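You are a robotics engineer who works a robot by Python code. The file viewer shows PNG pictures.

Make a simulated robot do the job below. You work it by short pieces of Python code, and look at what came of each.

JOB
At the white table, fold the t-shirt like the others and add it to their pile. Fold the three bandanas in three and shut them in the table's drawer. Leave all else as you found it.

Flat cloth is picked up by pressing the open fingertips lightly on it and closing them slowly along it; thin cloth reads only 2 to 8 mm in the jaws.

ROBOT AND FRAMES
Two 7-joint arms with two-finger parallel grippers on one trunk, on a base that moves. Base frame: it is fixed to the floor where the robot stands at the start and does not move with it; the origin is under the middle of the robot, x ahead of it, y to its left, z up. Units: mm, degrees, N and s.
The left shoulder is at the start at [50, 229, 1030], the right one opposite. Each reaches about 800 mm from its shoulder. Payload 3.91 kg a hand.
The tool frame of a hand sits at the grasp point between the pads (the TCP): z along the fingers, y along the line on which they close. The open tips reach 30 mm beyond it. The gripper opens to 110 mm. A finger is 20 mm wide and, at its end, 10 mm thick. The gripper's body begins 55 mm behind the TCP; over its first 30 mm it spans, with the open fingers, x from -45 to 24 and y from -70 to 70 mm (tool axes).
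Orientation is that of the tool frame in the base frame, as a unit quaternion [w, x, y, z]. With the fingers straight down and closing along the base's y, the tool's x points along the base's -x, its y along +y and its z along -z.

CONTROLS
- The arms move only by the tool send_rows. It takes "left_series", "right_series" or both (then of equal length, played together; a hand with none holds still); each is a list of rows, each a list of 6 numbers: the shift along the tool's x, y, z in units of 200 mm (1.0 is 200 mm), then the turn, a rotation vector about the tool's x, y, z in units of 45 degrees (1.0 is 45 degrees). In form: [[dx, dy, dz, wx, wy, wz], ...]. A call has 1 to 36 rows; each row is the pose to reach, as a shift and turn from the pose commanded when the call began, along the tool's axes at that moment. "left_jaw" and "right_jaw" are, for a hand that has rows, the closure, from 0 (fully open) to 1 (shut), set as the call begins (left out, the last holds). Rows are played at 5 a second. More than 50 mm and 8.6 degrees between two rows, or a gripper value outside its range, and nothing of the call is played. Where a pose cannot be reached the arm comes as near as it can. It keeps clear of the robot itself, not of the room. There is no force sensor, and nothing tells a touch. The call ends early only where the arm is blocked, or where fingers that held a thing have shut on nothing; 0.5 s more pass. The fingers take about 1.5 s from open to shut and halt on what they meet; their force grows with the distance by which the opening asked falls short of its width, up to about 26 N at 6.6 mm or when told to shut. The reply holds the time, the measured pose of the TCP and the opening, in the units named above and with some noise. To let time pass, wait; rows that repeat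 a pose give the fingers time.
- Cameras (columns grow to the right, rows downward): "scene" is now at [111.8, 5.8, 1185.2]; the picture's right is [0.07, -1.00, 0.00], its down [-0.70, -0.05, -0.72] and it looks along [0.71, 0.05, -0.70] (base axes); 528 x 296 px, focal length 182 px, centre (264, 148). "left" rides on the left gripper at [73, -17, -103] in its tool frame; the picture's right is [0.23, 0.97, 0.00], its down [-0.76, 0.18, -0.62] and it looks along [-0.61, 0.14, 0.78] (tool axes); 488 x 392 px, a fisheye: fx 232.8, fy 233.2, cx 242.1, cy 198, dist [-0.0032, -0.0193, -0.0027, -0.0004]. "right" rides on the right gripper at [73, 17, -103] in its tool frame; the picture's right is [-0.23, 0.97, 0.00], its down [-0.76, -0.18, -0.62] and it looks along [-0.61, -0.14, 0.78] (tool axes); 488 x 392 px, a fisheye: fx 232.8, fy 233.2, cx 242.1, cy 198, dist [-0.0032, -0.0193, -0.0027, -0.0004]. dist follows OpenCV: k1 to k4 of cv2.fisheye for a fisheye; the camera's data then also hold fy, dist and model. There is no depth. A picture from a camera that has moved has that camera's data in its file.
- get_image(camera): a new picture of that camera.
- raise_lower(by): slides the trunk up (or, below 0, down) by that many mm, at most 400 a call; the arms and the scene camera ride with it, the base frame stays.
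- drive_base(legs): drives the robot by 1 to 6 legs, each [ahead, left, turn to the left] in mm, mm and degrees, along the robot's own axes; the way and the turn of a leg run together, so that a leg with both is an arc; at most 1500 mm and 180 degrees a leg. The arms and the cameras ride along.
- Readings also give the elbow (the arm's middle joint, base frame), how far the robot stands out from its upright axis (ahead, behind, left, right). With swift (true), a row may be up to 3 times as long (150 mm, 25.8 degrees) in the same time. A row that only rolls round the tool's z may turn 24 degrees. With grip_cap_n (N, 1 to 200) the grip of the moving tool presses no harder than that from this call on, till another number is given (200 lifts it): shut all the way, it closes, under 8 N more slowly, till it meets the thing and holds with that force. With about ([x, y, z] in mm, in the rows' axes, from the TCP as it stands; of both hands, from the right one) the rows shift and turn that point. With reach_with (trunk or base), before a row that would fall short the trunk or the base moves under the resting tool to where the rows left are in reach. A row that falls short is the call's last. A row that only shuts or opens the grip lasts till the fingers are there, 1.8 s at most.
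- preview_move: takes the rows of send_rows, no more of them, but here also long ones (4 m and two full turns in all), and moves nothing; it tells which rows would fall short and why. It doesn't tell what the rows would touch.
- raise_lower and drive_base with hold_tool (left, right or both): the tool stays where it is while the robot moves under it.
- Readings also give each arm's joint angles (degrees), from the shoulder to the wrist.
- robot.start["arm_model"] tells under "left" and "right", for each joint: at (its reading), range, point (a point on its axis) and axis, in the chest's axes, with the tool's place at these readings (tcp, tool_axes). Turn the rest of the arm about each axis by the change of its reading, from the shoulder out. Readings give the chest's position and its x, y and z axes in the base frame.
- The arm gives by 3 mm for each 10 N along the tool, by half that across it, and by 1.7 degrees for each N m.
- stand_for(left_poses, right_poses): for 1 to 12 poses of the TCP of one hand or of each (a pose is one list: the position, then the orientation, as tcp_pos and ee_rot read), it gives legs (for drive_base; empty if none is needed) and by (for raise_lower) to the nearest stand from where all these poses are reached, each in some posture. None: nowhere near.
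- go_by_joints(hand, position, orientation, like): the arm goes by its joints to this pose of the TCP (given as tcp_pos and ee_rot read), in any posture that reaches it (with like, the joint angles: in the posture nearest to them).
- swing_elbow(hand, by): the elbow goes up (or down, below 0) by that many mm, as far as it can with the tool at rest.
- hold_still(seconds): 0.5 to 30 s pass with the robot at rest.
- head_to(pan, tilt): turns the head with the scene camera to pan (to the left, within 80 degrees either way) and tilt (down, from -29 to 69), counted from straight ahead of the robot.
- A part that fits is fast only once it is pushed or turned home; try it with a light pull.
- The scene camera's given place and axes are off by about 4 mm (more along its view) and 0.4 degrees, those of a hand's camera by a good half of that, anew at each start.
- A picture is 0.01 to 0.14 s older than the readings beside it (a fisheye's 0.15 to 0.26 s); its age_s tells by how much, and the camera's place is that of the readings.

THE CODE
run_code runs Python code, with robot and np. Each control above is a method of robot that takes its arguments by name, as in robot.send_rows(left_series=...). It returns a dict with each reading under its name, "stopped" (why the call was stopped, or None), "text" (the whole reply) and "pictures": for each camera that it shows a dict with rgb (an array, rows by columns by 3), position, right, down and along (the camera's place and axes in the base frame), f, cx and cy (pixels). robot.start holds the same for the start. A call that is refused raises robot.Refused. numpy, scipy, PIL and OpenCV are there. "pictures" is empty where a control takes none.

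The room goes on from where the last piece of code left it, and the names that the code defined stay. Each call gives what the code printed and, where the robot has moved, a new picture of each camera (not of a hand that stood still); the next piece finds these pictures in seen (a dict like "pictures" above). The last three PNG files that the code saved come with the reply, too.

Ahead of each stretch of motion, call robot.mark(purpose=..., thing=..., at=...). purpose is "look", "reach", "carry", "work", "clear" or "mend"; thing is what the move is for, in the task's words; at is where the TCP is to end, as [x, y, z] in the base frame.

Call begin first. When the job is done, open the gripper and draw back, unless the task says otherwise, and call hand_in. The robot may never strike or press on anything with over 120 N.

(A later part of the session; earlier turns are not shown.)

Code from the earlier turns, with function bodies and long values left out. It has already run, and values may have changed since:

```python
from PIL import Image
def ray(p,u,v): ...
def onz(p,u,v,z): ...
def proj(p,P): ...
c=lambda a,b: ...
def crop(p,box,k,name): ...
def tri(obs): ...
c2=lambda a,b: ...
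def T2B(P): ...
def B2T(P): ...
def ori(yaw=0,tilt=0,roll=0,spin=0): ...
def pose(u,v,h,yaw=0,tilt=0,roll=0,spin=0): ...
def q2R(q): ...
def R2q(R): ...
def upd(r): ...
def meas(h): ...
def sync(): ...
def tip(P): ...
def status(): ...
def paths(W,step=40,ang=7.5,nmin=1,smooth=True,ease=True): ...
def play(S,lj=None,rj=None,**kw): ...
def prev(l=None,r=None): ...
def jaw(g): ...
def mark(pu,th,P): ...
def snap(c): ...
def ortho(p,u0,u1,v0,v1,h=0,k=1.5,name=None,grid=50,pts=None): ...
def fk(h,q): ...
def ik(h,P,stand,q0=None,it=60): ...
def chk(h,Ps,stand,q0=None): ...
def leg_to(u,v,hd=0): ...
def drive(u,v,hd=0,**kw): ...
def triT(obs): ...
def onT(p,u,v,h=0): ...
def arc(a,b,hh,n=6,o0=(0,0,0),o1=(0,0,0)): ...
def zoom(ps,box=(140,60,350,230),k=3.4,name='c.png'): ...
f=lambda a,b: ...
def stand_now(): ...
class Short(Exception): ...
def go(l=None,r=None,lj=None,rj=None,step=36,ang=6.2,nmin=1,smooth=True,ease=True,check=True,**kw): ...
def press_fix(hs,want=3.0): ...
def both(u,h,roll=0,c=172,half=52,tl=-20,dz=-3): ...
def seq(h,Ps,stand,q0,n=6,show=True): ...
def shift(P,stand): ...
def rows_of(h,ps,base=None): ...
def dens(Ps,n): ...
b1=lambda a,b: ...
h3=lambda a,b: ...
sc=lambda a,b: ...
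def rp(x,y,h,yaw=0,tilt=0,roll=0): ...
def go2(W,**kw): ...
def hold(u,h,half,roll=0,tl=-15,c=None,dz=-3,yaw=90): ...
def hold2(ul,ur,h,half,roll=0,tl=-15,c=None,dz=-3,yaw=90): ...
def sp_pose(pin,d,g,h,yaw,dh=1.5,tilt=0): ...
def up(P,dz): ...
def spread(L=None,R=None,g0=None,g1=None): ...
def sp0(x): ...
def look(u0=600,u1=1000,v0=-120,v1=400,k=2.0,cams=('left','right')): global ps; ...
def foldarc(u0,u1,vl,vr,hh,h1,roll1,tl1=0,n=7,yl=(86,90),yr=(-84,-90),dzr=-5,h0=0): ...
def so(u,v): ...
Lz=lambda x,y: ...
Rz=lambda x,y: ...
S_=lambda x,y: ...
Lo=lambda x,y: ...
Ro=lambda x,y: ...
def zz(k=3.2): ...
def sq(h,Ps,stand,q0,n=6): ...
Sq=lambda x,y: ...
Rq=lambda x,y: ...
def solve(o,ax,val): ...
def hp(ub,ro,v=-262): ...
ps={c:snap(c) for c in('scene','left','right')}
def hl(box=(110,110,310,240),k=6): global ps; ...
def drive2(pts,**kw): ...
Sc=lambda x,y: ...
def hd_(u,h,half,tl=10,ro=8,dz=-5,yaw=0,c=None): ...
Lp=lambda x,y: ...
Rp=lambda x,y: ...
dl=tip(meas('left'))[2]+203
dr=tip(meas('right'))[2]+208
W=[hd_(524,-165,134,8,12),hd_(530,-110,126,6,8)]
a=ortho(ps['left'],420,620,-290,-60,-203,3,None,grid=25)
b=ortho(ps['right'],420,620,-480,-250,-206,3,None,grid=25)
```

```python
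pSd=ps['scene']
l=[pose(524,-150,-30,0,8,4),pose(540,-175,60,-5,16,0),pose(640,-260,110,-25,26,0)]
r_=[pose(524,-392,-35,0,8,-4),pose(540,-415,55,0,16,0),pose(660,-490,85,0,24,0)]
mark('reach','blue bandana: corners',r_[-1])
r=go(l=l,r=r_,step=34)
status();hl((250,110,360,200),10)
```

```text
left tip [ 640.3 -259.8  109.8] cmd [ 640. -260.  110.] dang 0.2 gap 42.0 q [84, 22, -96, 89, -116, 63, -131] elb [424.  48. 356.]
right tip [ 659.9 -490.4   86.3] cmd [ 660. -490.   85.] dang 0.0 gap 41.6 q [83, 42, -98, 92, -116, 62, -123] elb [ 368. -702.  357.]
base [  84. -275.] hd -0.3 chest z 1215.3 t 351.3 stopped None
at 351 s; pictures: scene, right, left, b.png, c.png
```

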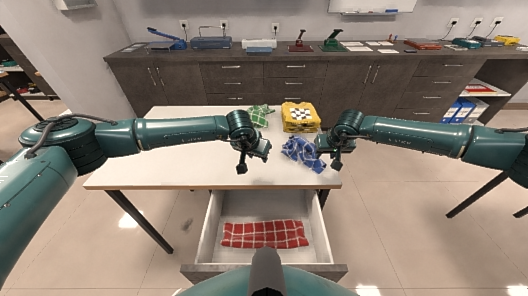

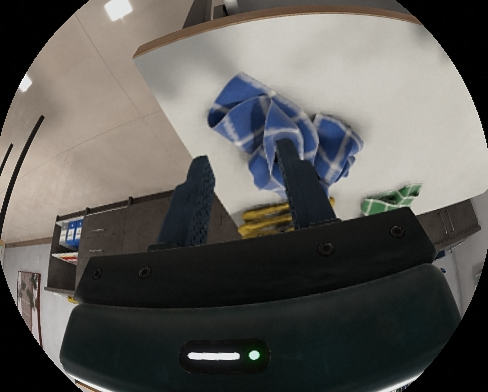

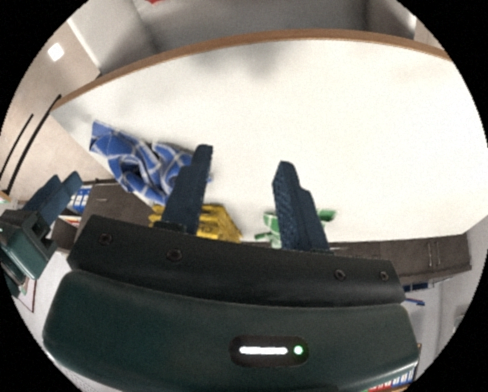

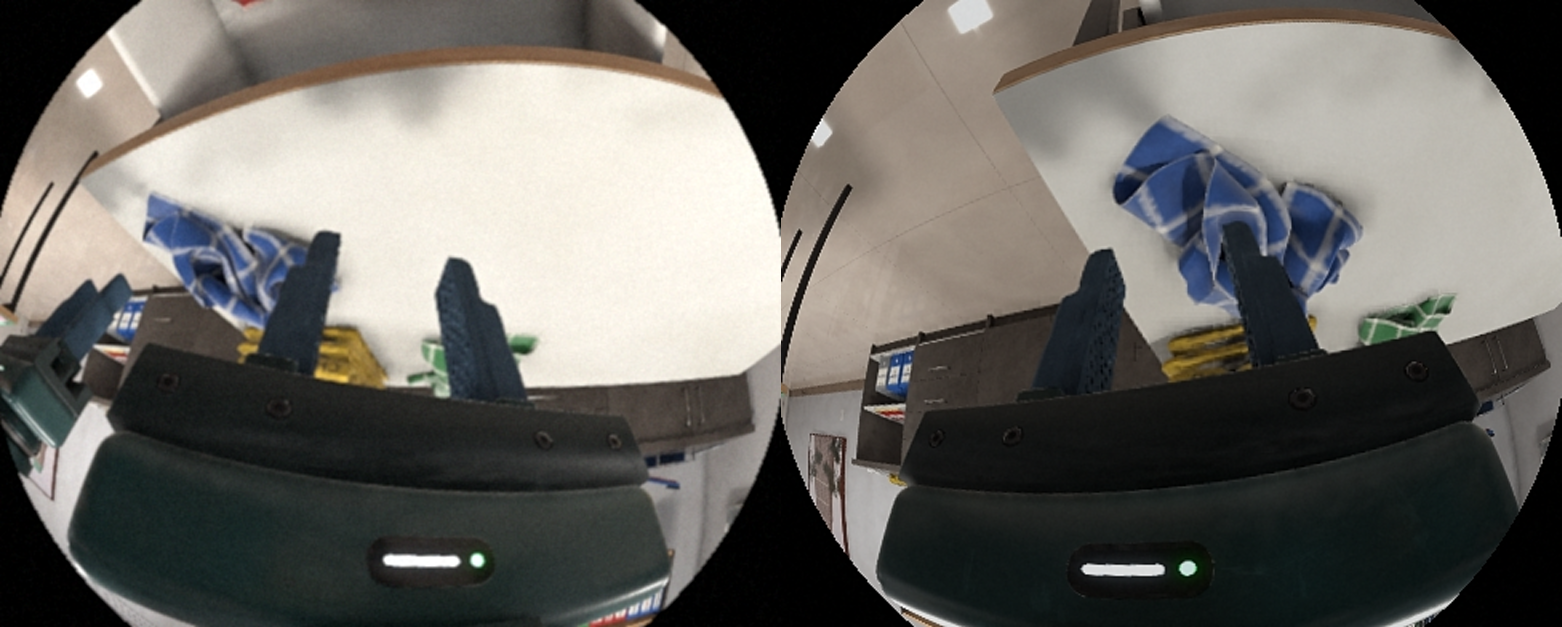

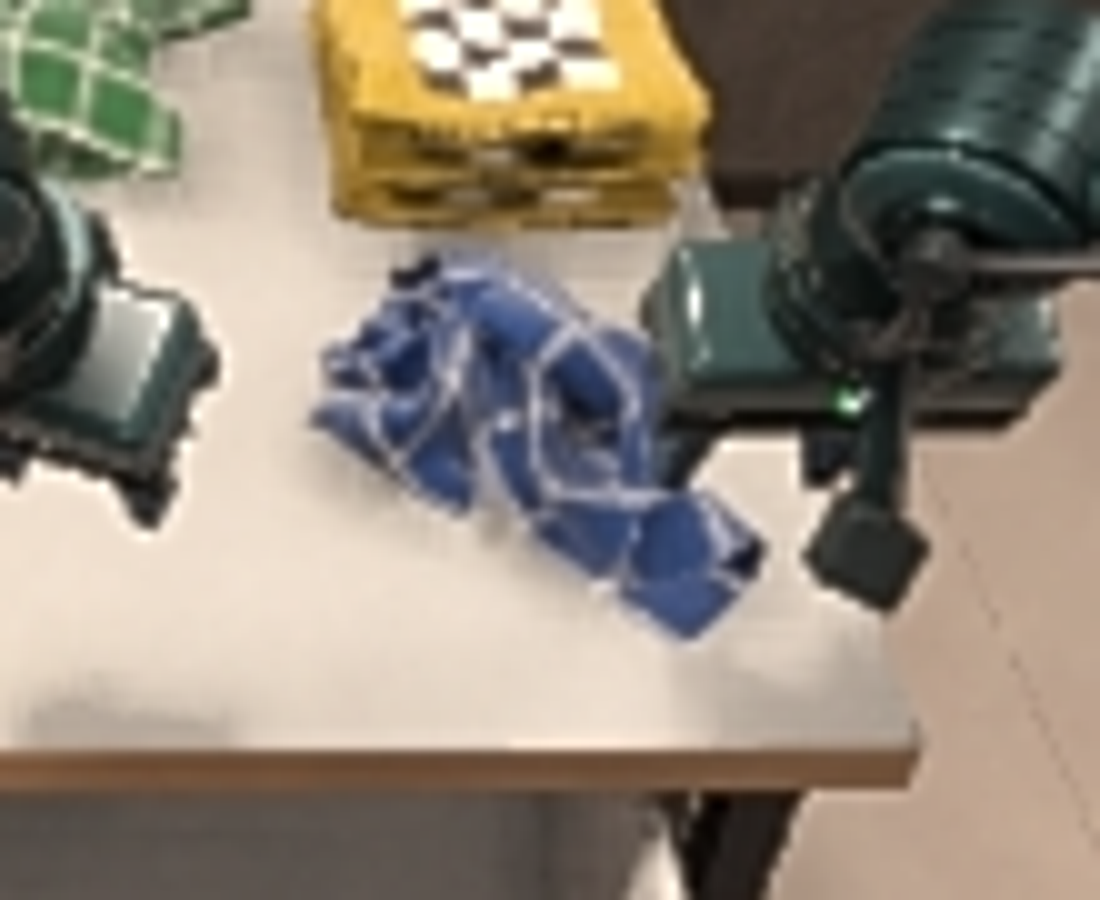

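```python
def avg(c,n=4):
    p=snap(c);a=p['rgb'].astype(float)
    for _ in range(n-1):a+=snap(c)['rgb']
    p=dict(p);p['rgb']=(a/n).astype(np.uint8);return p
pr=avg('right');pl=avg('left')
crop(pr,(190,55,380,215),7,'a.png')
crop(pl,(75,105,225,225),8,'b.png')
ortho(pr,620,900,-570,-320,5,4,'c.png',grid=25)
```

```text
at 351 s; pictures: a.png, b.png, c.png
```

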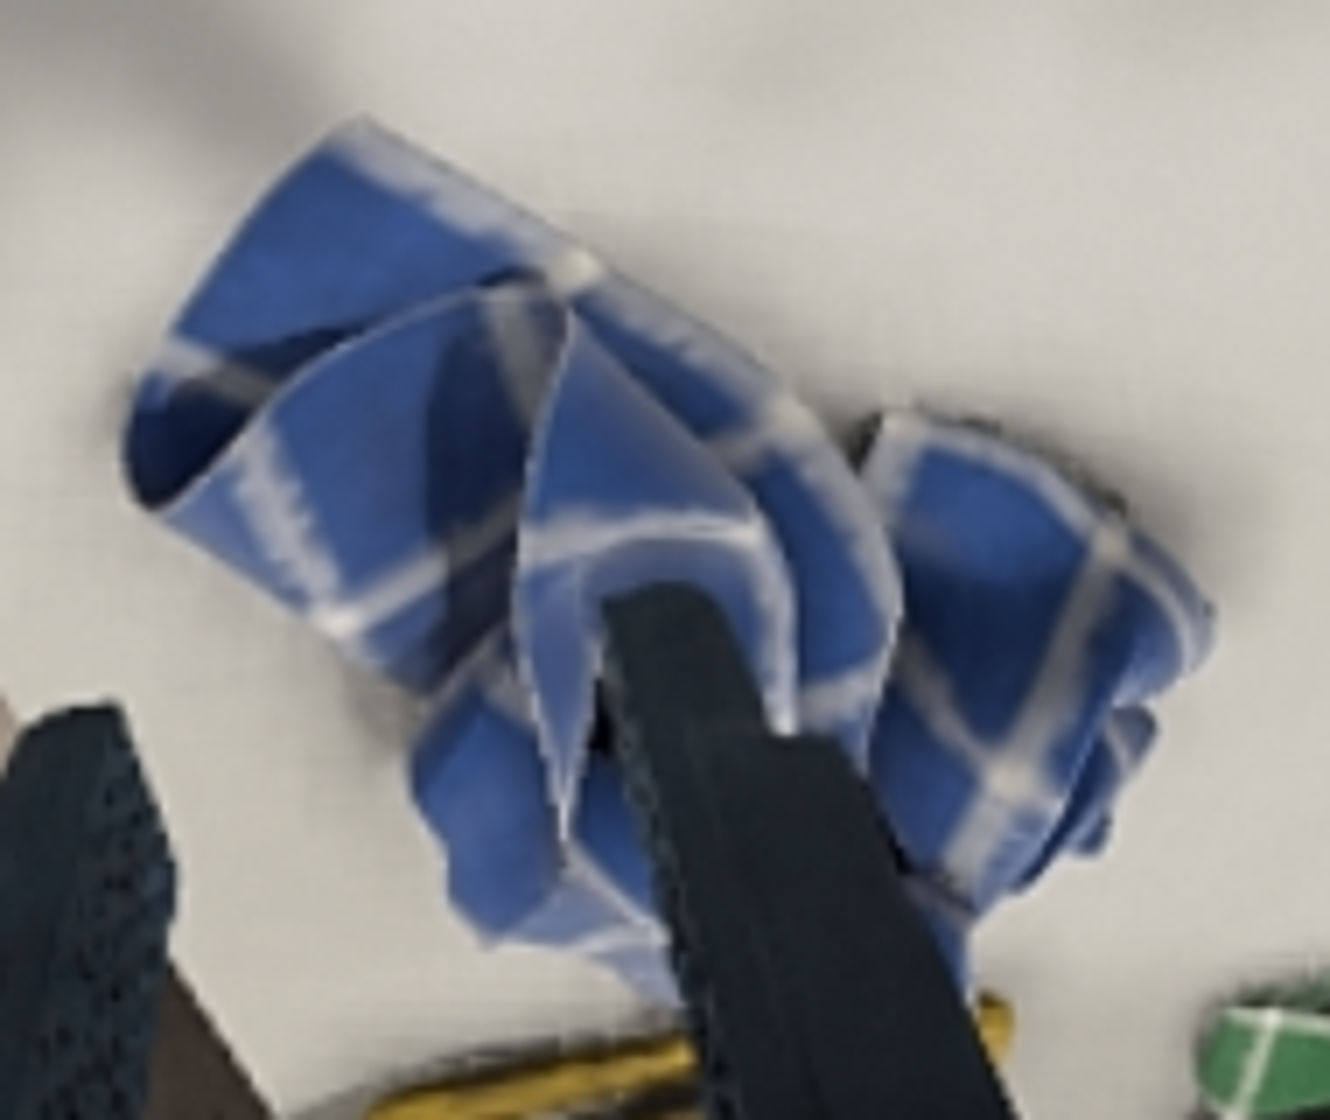

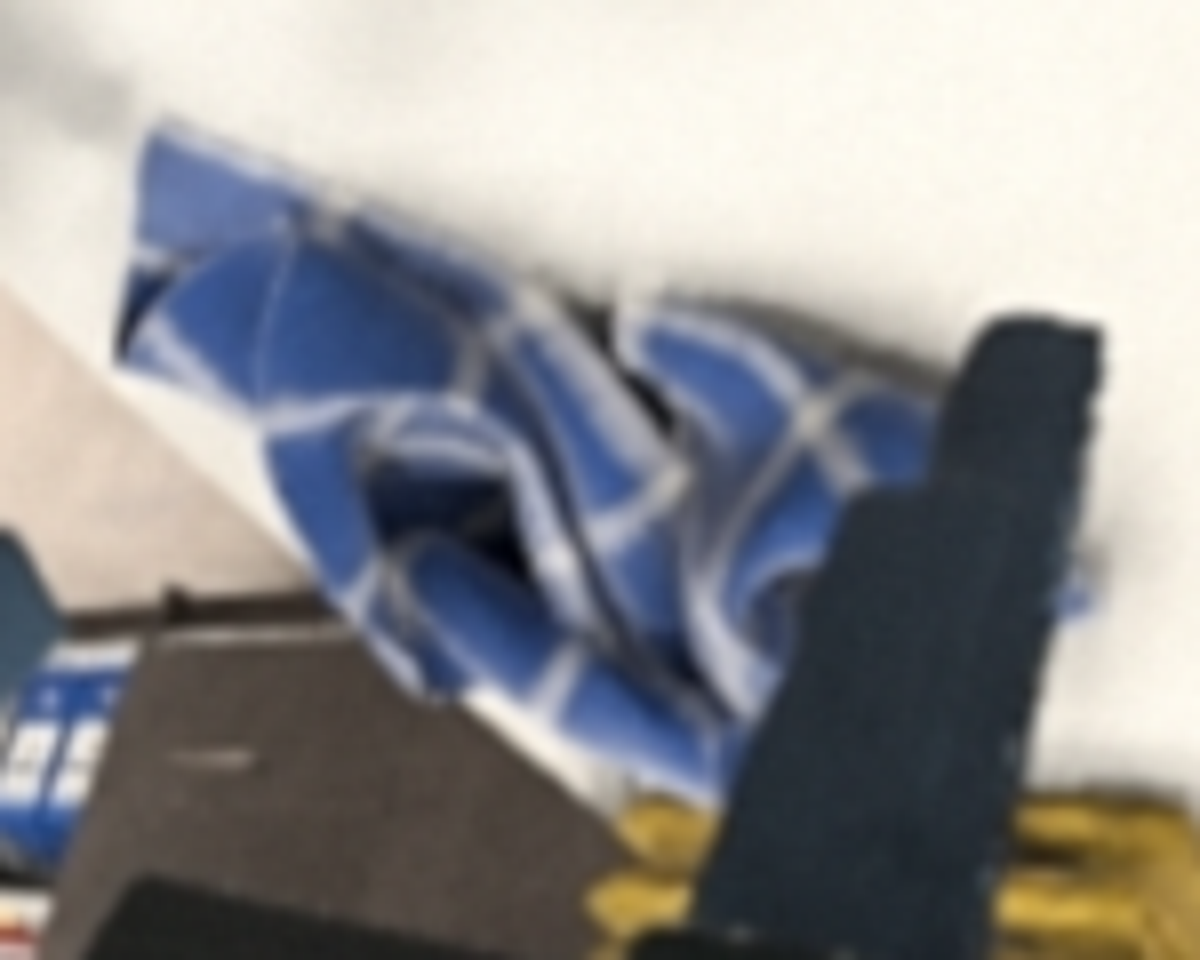

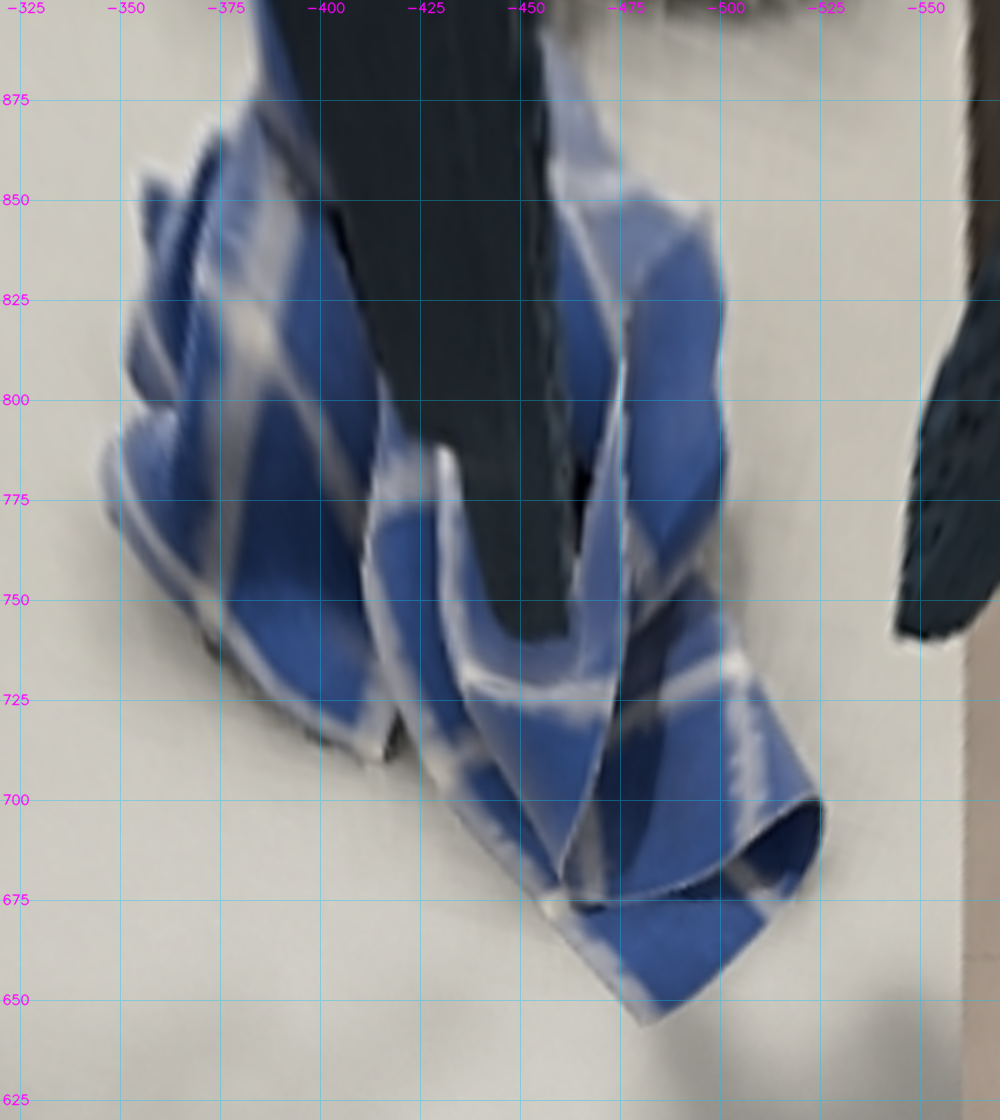

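```python
prA=pr;plA=pl
mark('reach','blue bandana: corners',pose(660,-483,0))
r=drive(86,-385,-4)
status()
l=[pose(655,-330,95,5,28,-8)]
r_=[pose(640,-520,60,-4,20,0),pose(644,-484,38,-4,18,0)]
l=[pose(650,-335,100,-10,27,-4),pose(660,-315,92,10,28,-10)]
r=go(l=l,r=r_,rj=jaw(40),lj=jaw(40),step=30)
status();hl((190,110,330,210),8)
ortho(ps['right'],620,780,-560,-380,-3,6,'a.png',grid=20)
```

```text
left tip [ 642.8 -408.3  109.6] cmd [ 642.8 -408.3  109.6] dang 0.0 gap 42.0 q [84, 22, -96, 89, -116, 63, -130] elb [447. -87. 356.]
right tip [ 646.8 -640.    85.3] cmd [ 646.8 -640.    85.3] dang 0.0 gap 41.6 q [83, 42, -98, 92, -117, 62, -123] elb [ 342. -830.  357.]
base [  80. -387.] hd -4.1 chest z 1215.3 t 352.8 stopped None
left tip [ 660.8 -314.    92.6] cmd [ 660. -315.   92.] dang 0.4 gap 39.0 q [78, 33, -94, 96, -128, 66, -97] elb [423. -27. 335.]
right tip [ 644.  -482.6   38. ] cmd [ 644. -484.   38.] dang 0.1 gap 41.6 q [78, 17, -98, 77, -116, 68, -113] elb [ 404. -712.  324.]
base [  80. -387.] hd -4.1 chest z 1215.4 t 354.5 stopped None
at 355 s; pictures: scene, right, left, b.png, c.png, a.png
```

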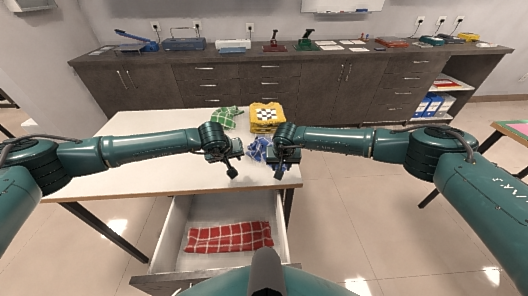

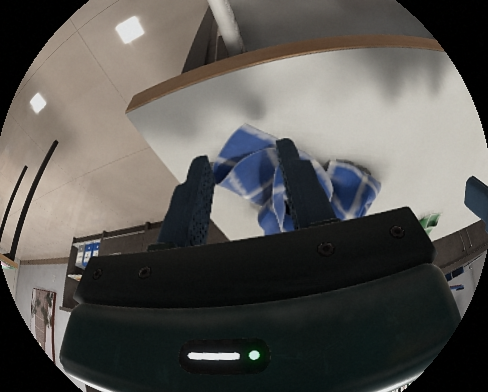

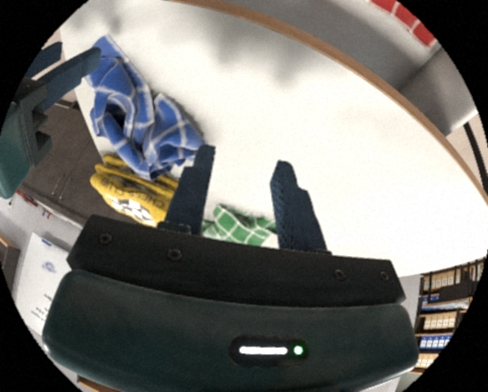

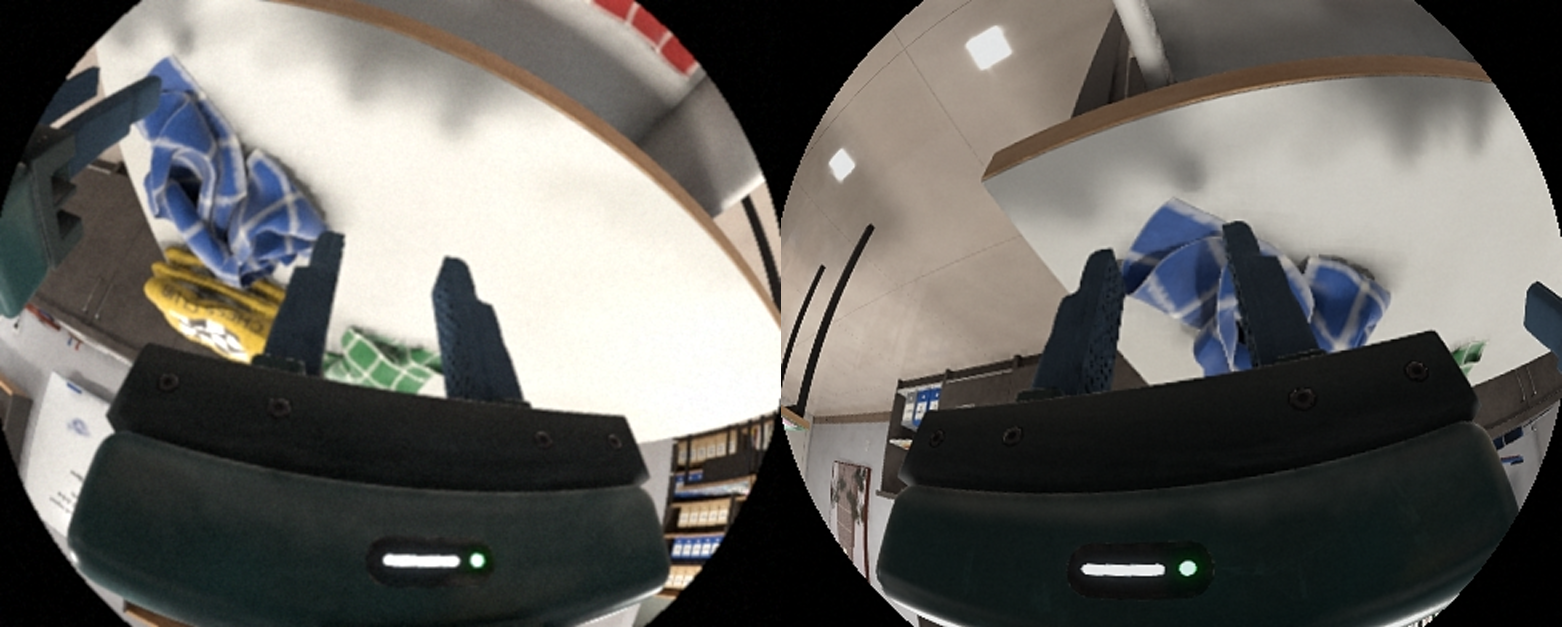

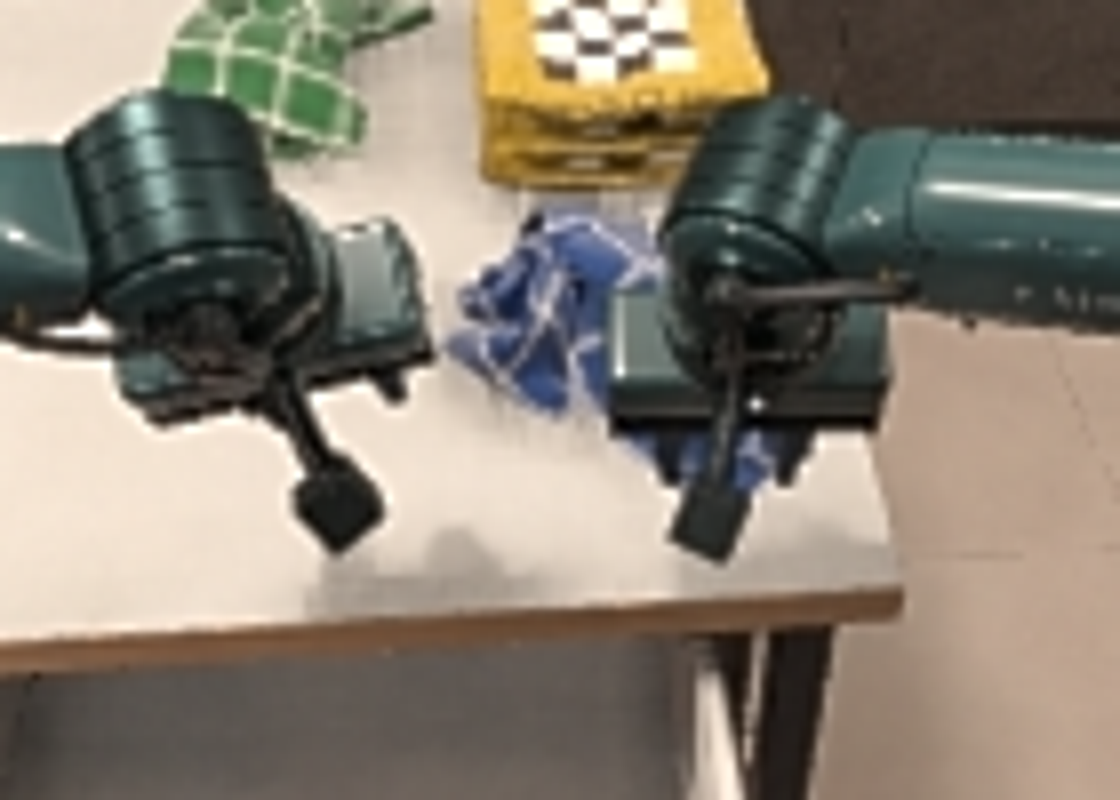

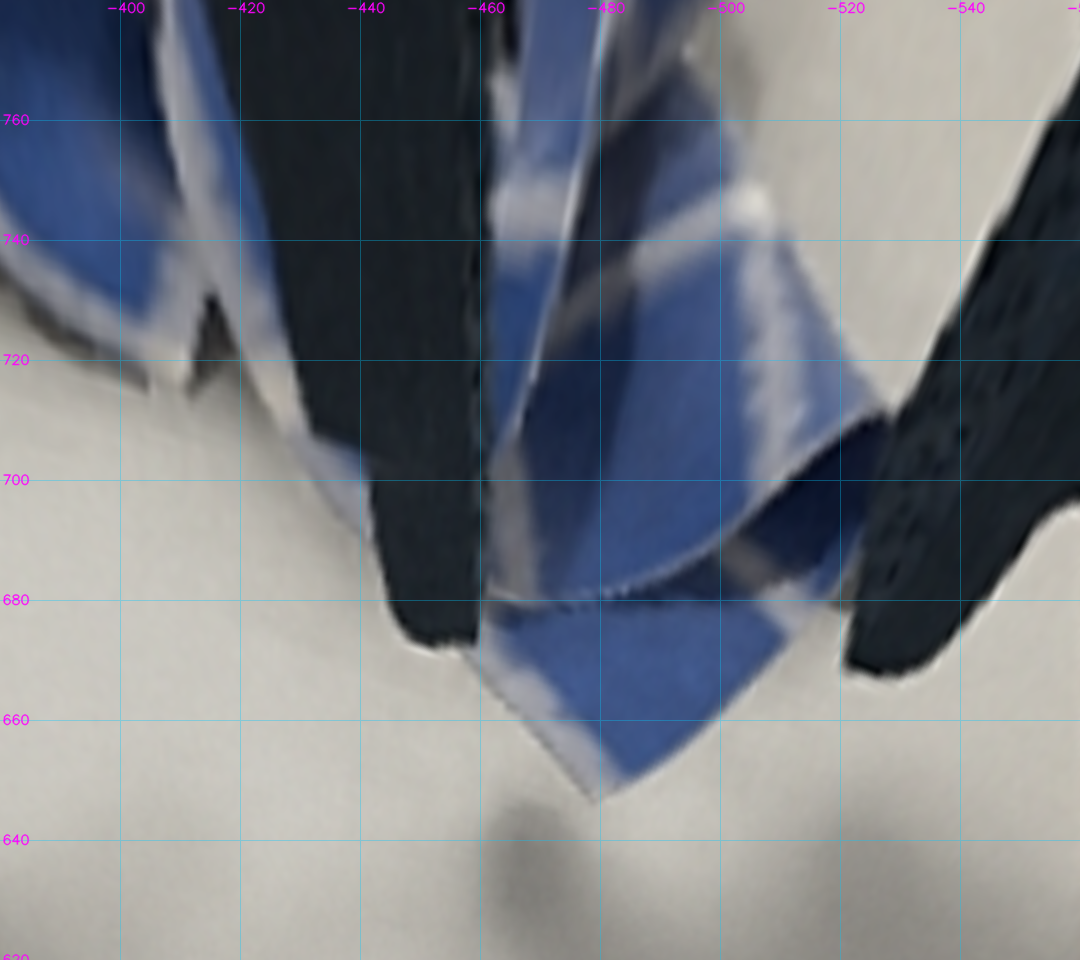

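```python
PR=pose(658,-480.5,-5.5,-3,8,0)
r=go(r=[pose(656,-481,14,-3,10,0),PR],rj=jaw(46),step=[18,9])
status()
pf=press_fix(['right'],3.0);print(tip(pf['right']))
r=play({'right':[pf['right']]*2},None,1,grip_cap_n=12)
status();hl((190,110,330,210),8);zz()
```

```text
left tip [ 660.6 -314.1   92.6] cmd [ 660. -315.   92.] dang 0.4 gap 39.0 q [78, 33, -94, 96, -128, 66, -97] elb [423. -27. 335.]
right tip [ 657.7 -480.2   -5.1] cmd [ 658.  -480.5   -5.5] dang 0.4 gap 45.6 q [73, 9, -96, 55, -105, 68, -130] elb [ 409. -666.  301.]
base [  80. -387.] hd -4.1 chest z 1215.4 t 355.6 stopped None
[ 658.  -480.5   -8.1]
left tip [ 660.3 -313.8   92.7] cmd [ 660. -315.   92.] dang 0.4 gap 39.0 q [78, 33, -94, 96, -128, 66, -97] elb [423. -27. 335.]
right tip [ 657.8 -477.3   -5.3] cmd [ 658.  -480.5   -8.1] dang 0.5 gap 31.1 q [73, 8, -96, 55, -105, 68, -130] elb [ 409. -666.  300.]
base [  80. -386.] hd -4.1 chest z 1215.4 t 356.5 stopped None
at 357 s; pictures: scene, right, c.png, b.png
```

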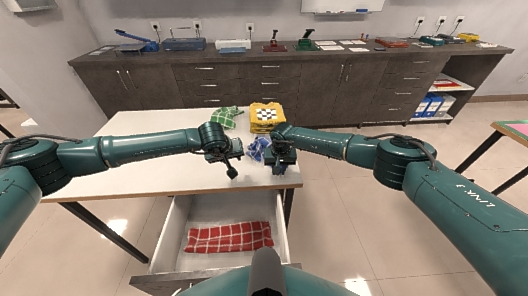

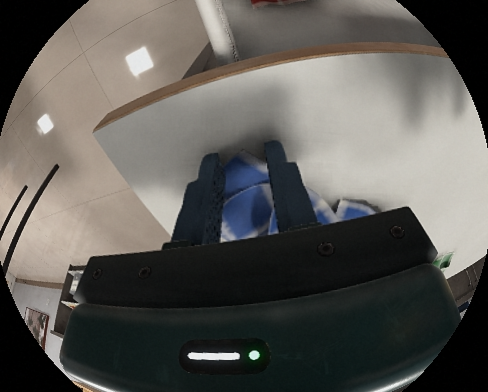

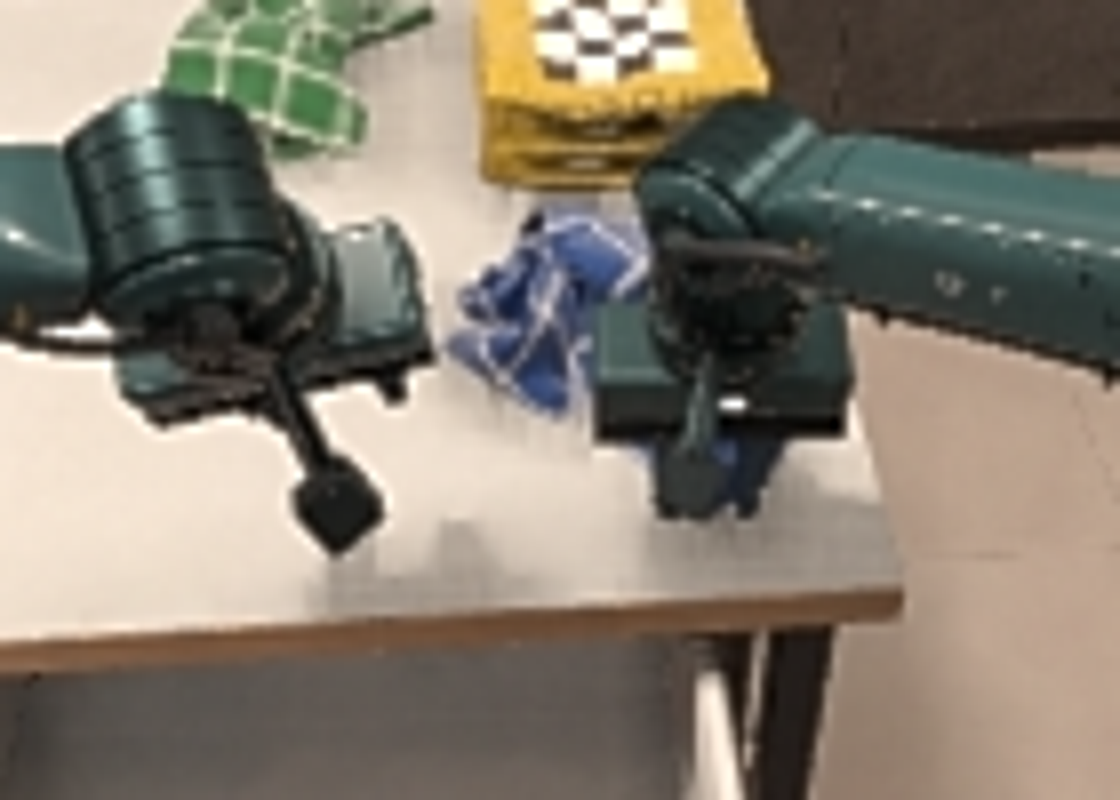

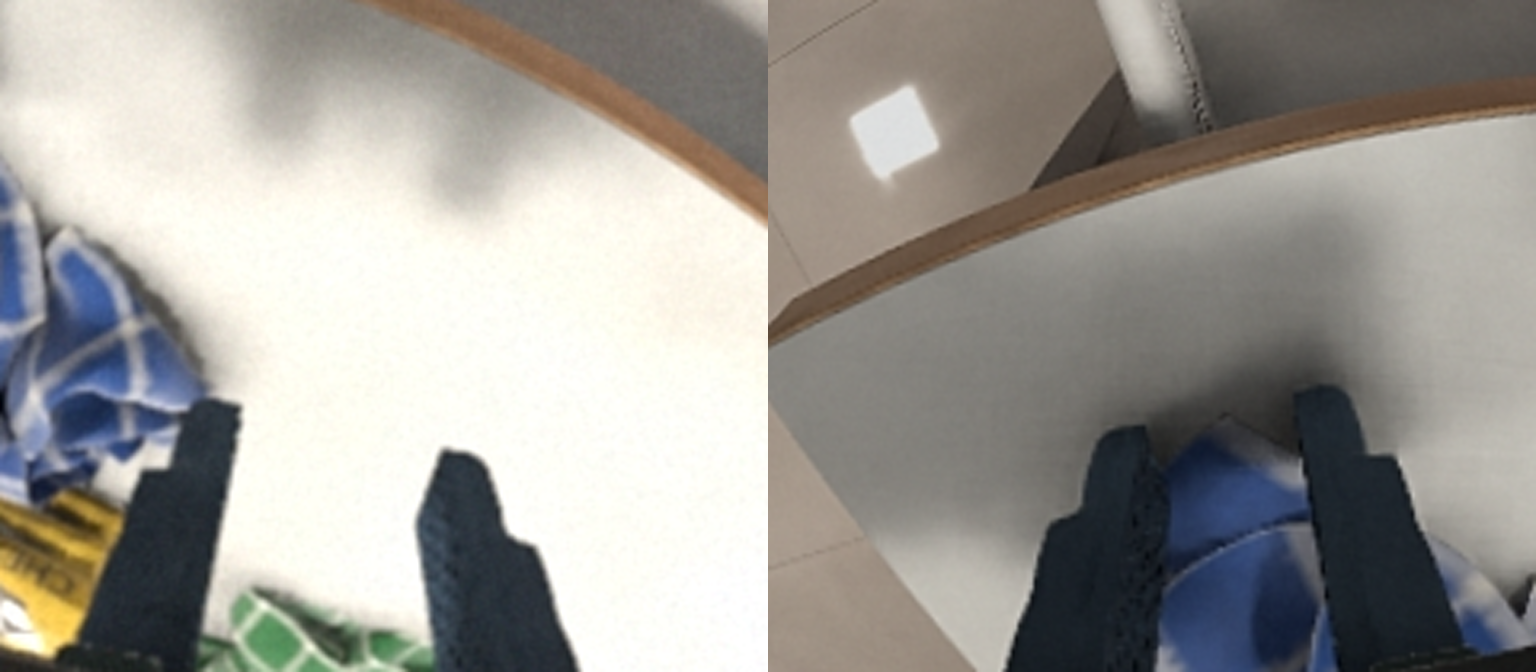

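```python
PR=pose(659,-480,-7,-3,8,0)
r=play({'right':[PR]*2},None,1,grip_cap_n=22)
status();hl((190,110,330,210),8);zz()
```

```text
left tip [ 660.3 -314.2   92.8] cmd [ 660. -315.   92.] dang 0.4 gap 39.0 q [78, 33, -94, 96, -128, 66, -97] elb [423. -27. 335.]
right tip [ 658.9 -479.1   -5.7] cmd [ 659. -480.   -7.] dang 0.1 gap 1.2 q [73, 8, -96, 54, -105, 68, -131] elb [ 410. -663.  300.]
base [  80. -387.] hd -4.1 chest z 1215.4 t 357.9 stopped None
at 358 s; pictures: scene, right, c.png, b.png
```

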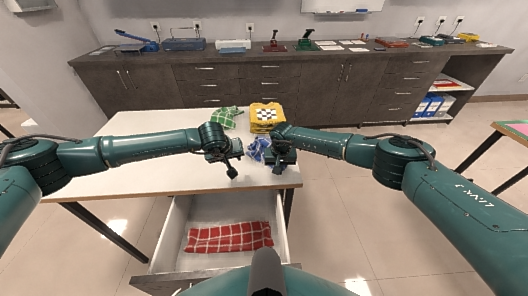

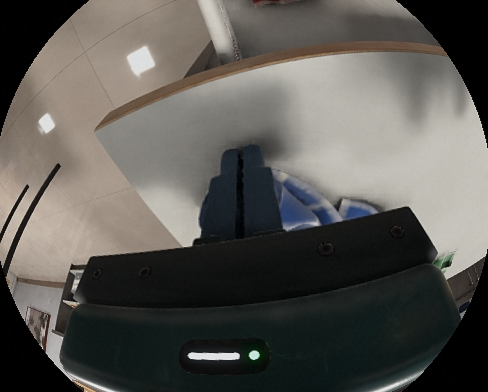

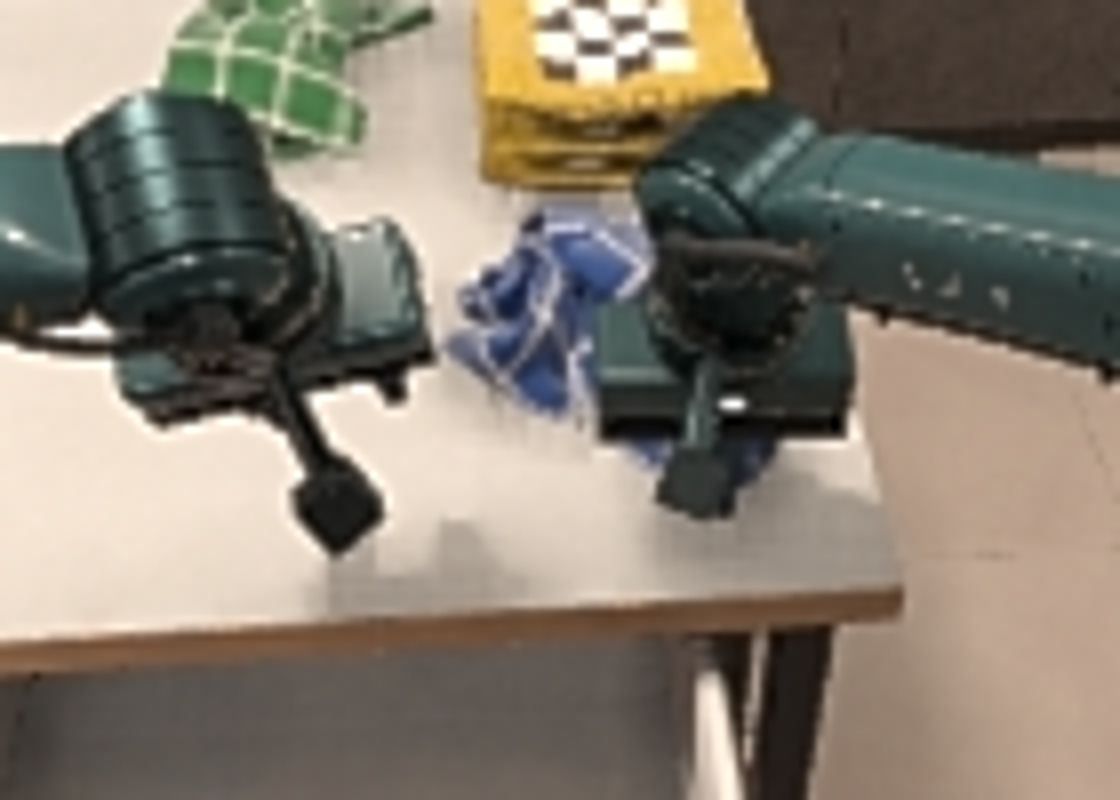

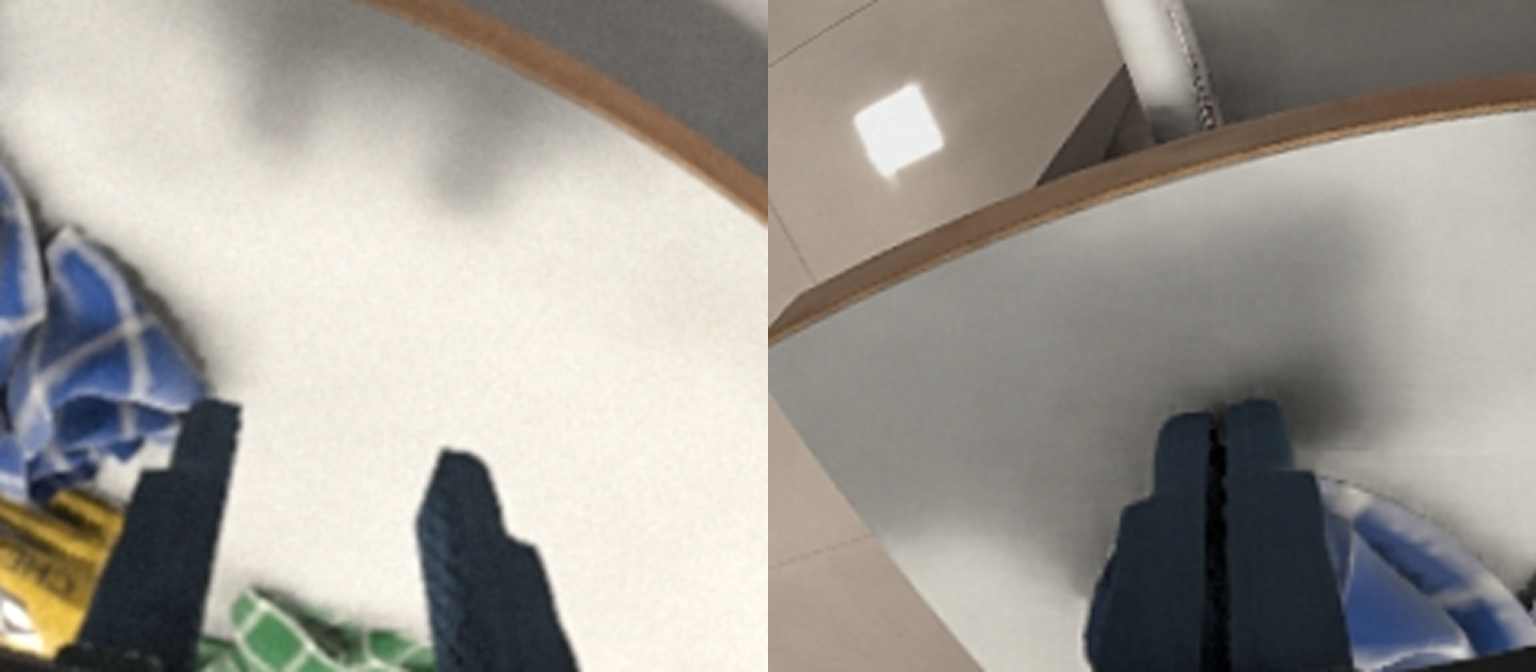

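```python
r_=[pose(652,-490,18,-3,12,2),pose(635,-550,50,-3,20,8)]
l=[pose(668,-335,78,14,26,-10),pose(690,-400,48,22,22,-8)]
mark('reach','blue bandana: second corner',pose(725,-405,0))
r=go(l=l,r=r_,step=22)
status();hl((190,110,330,210),8);zz()
ortho(ps['left'],660,820,-500,-320,2,6,'a.png',grid=20)
```

```text
left tip [ 690.3 -399.1   48.5] cmd [ 690. -400.   48.] dang 0.2 gap 39.0 q [75, 10, -93, 66, -124, 70, -91] elb [ 448. -150.  310.]
right tip [ 634.8 -549.    50.8] cmd [ 635. -550.   50.] dang 0.2 gap 1.2 q [77, 34, -96, 88, -114, 59, -122] elb [ 365. -793.  328.]
base [  80. -387.] hd -4.1 chest z 1215.4 t 359.4 stopped None
at 359 s; pictures: scene, right, left, c.png, b.png, a.png
```

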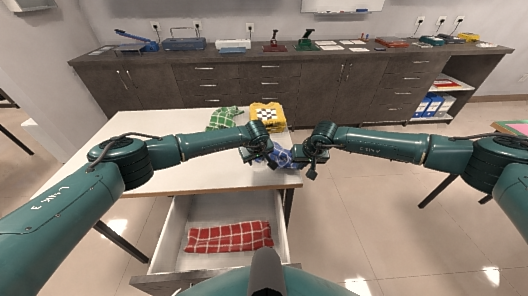

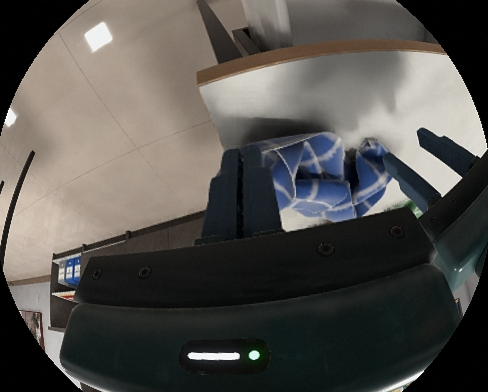

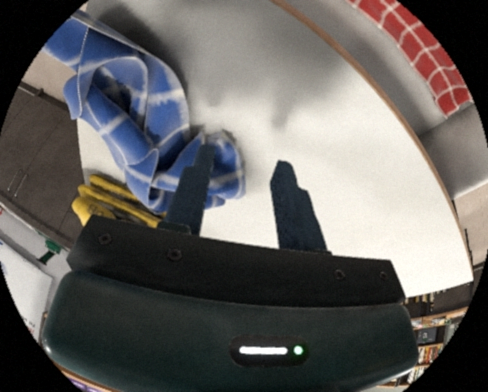

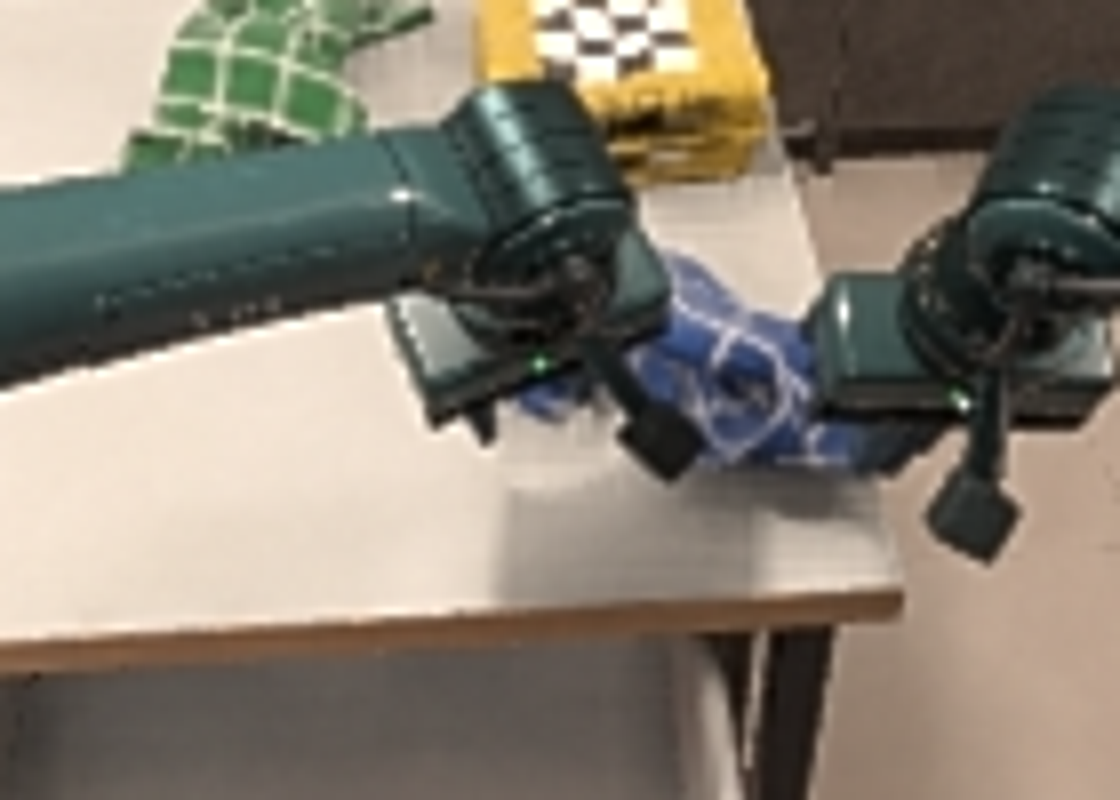

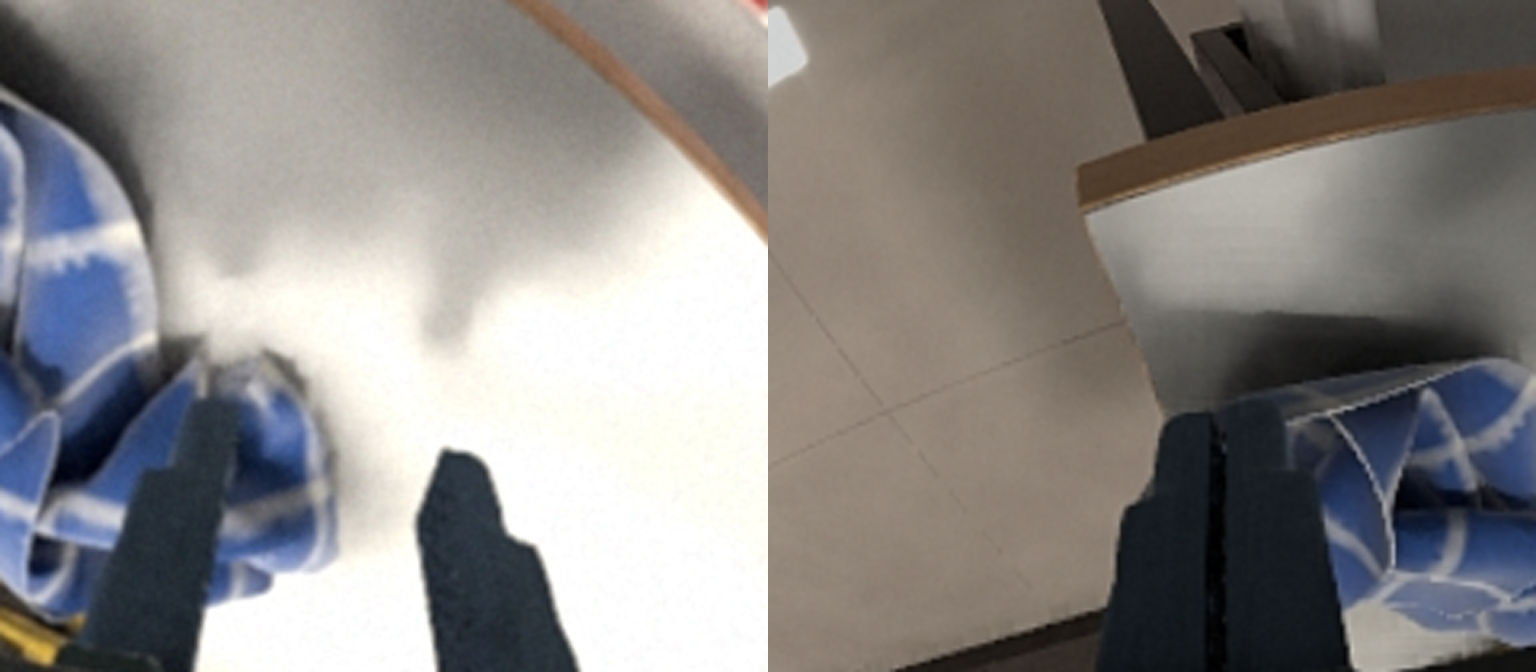

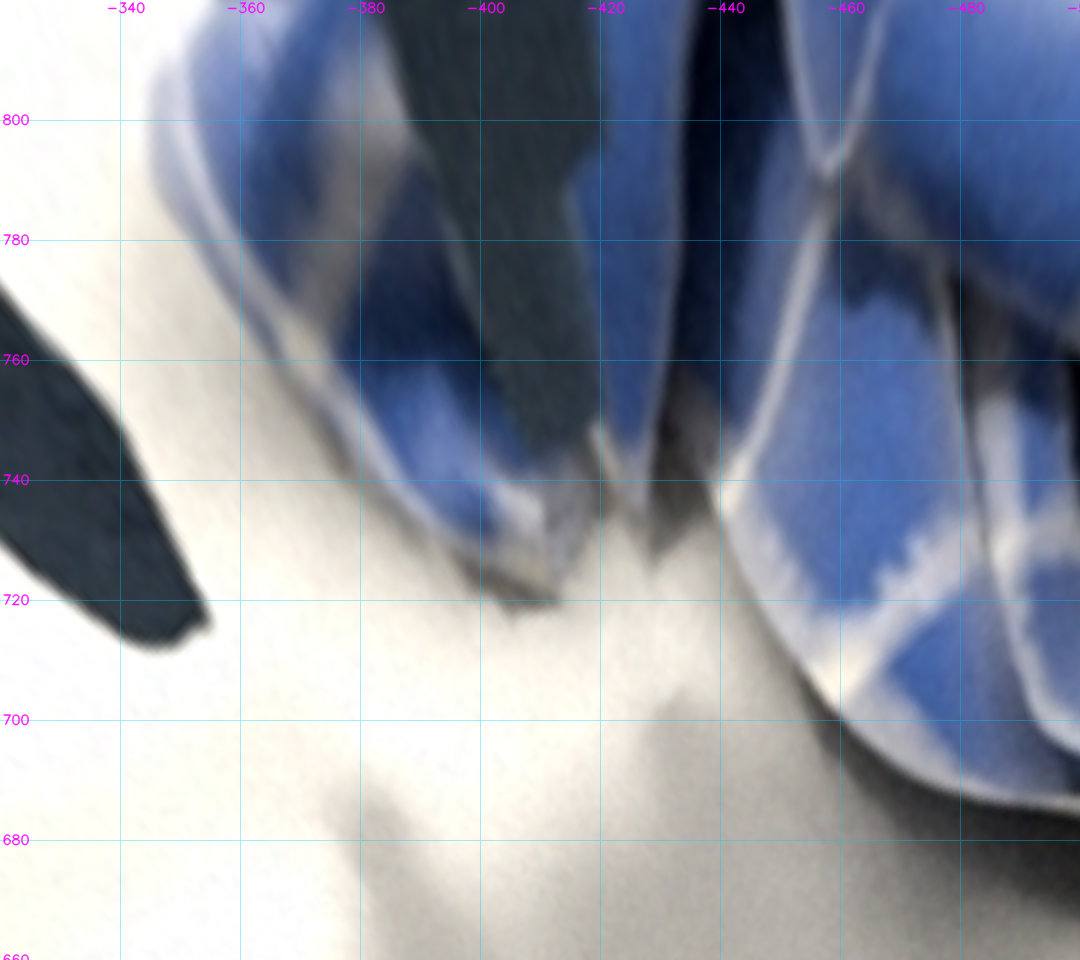

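```python
pr=avg('right');pl=avg('left')
crop(pr,(260,115,410,230),9,'a.png')
crop(pl,(110,70,270,220),8,'b.png')
```

```text
at 359 s; pictures: a.png, b.png
```

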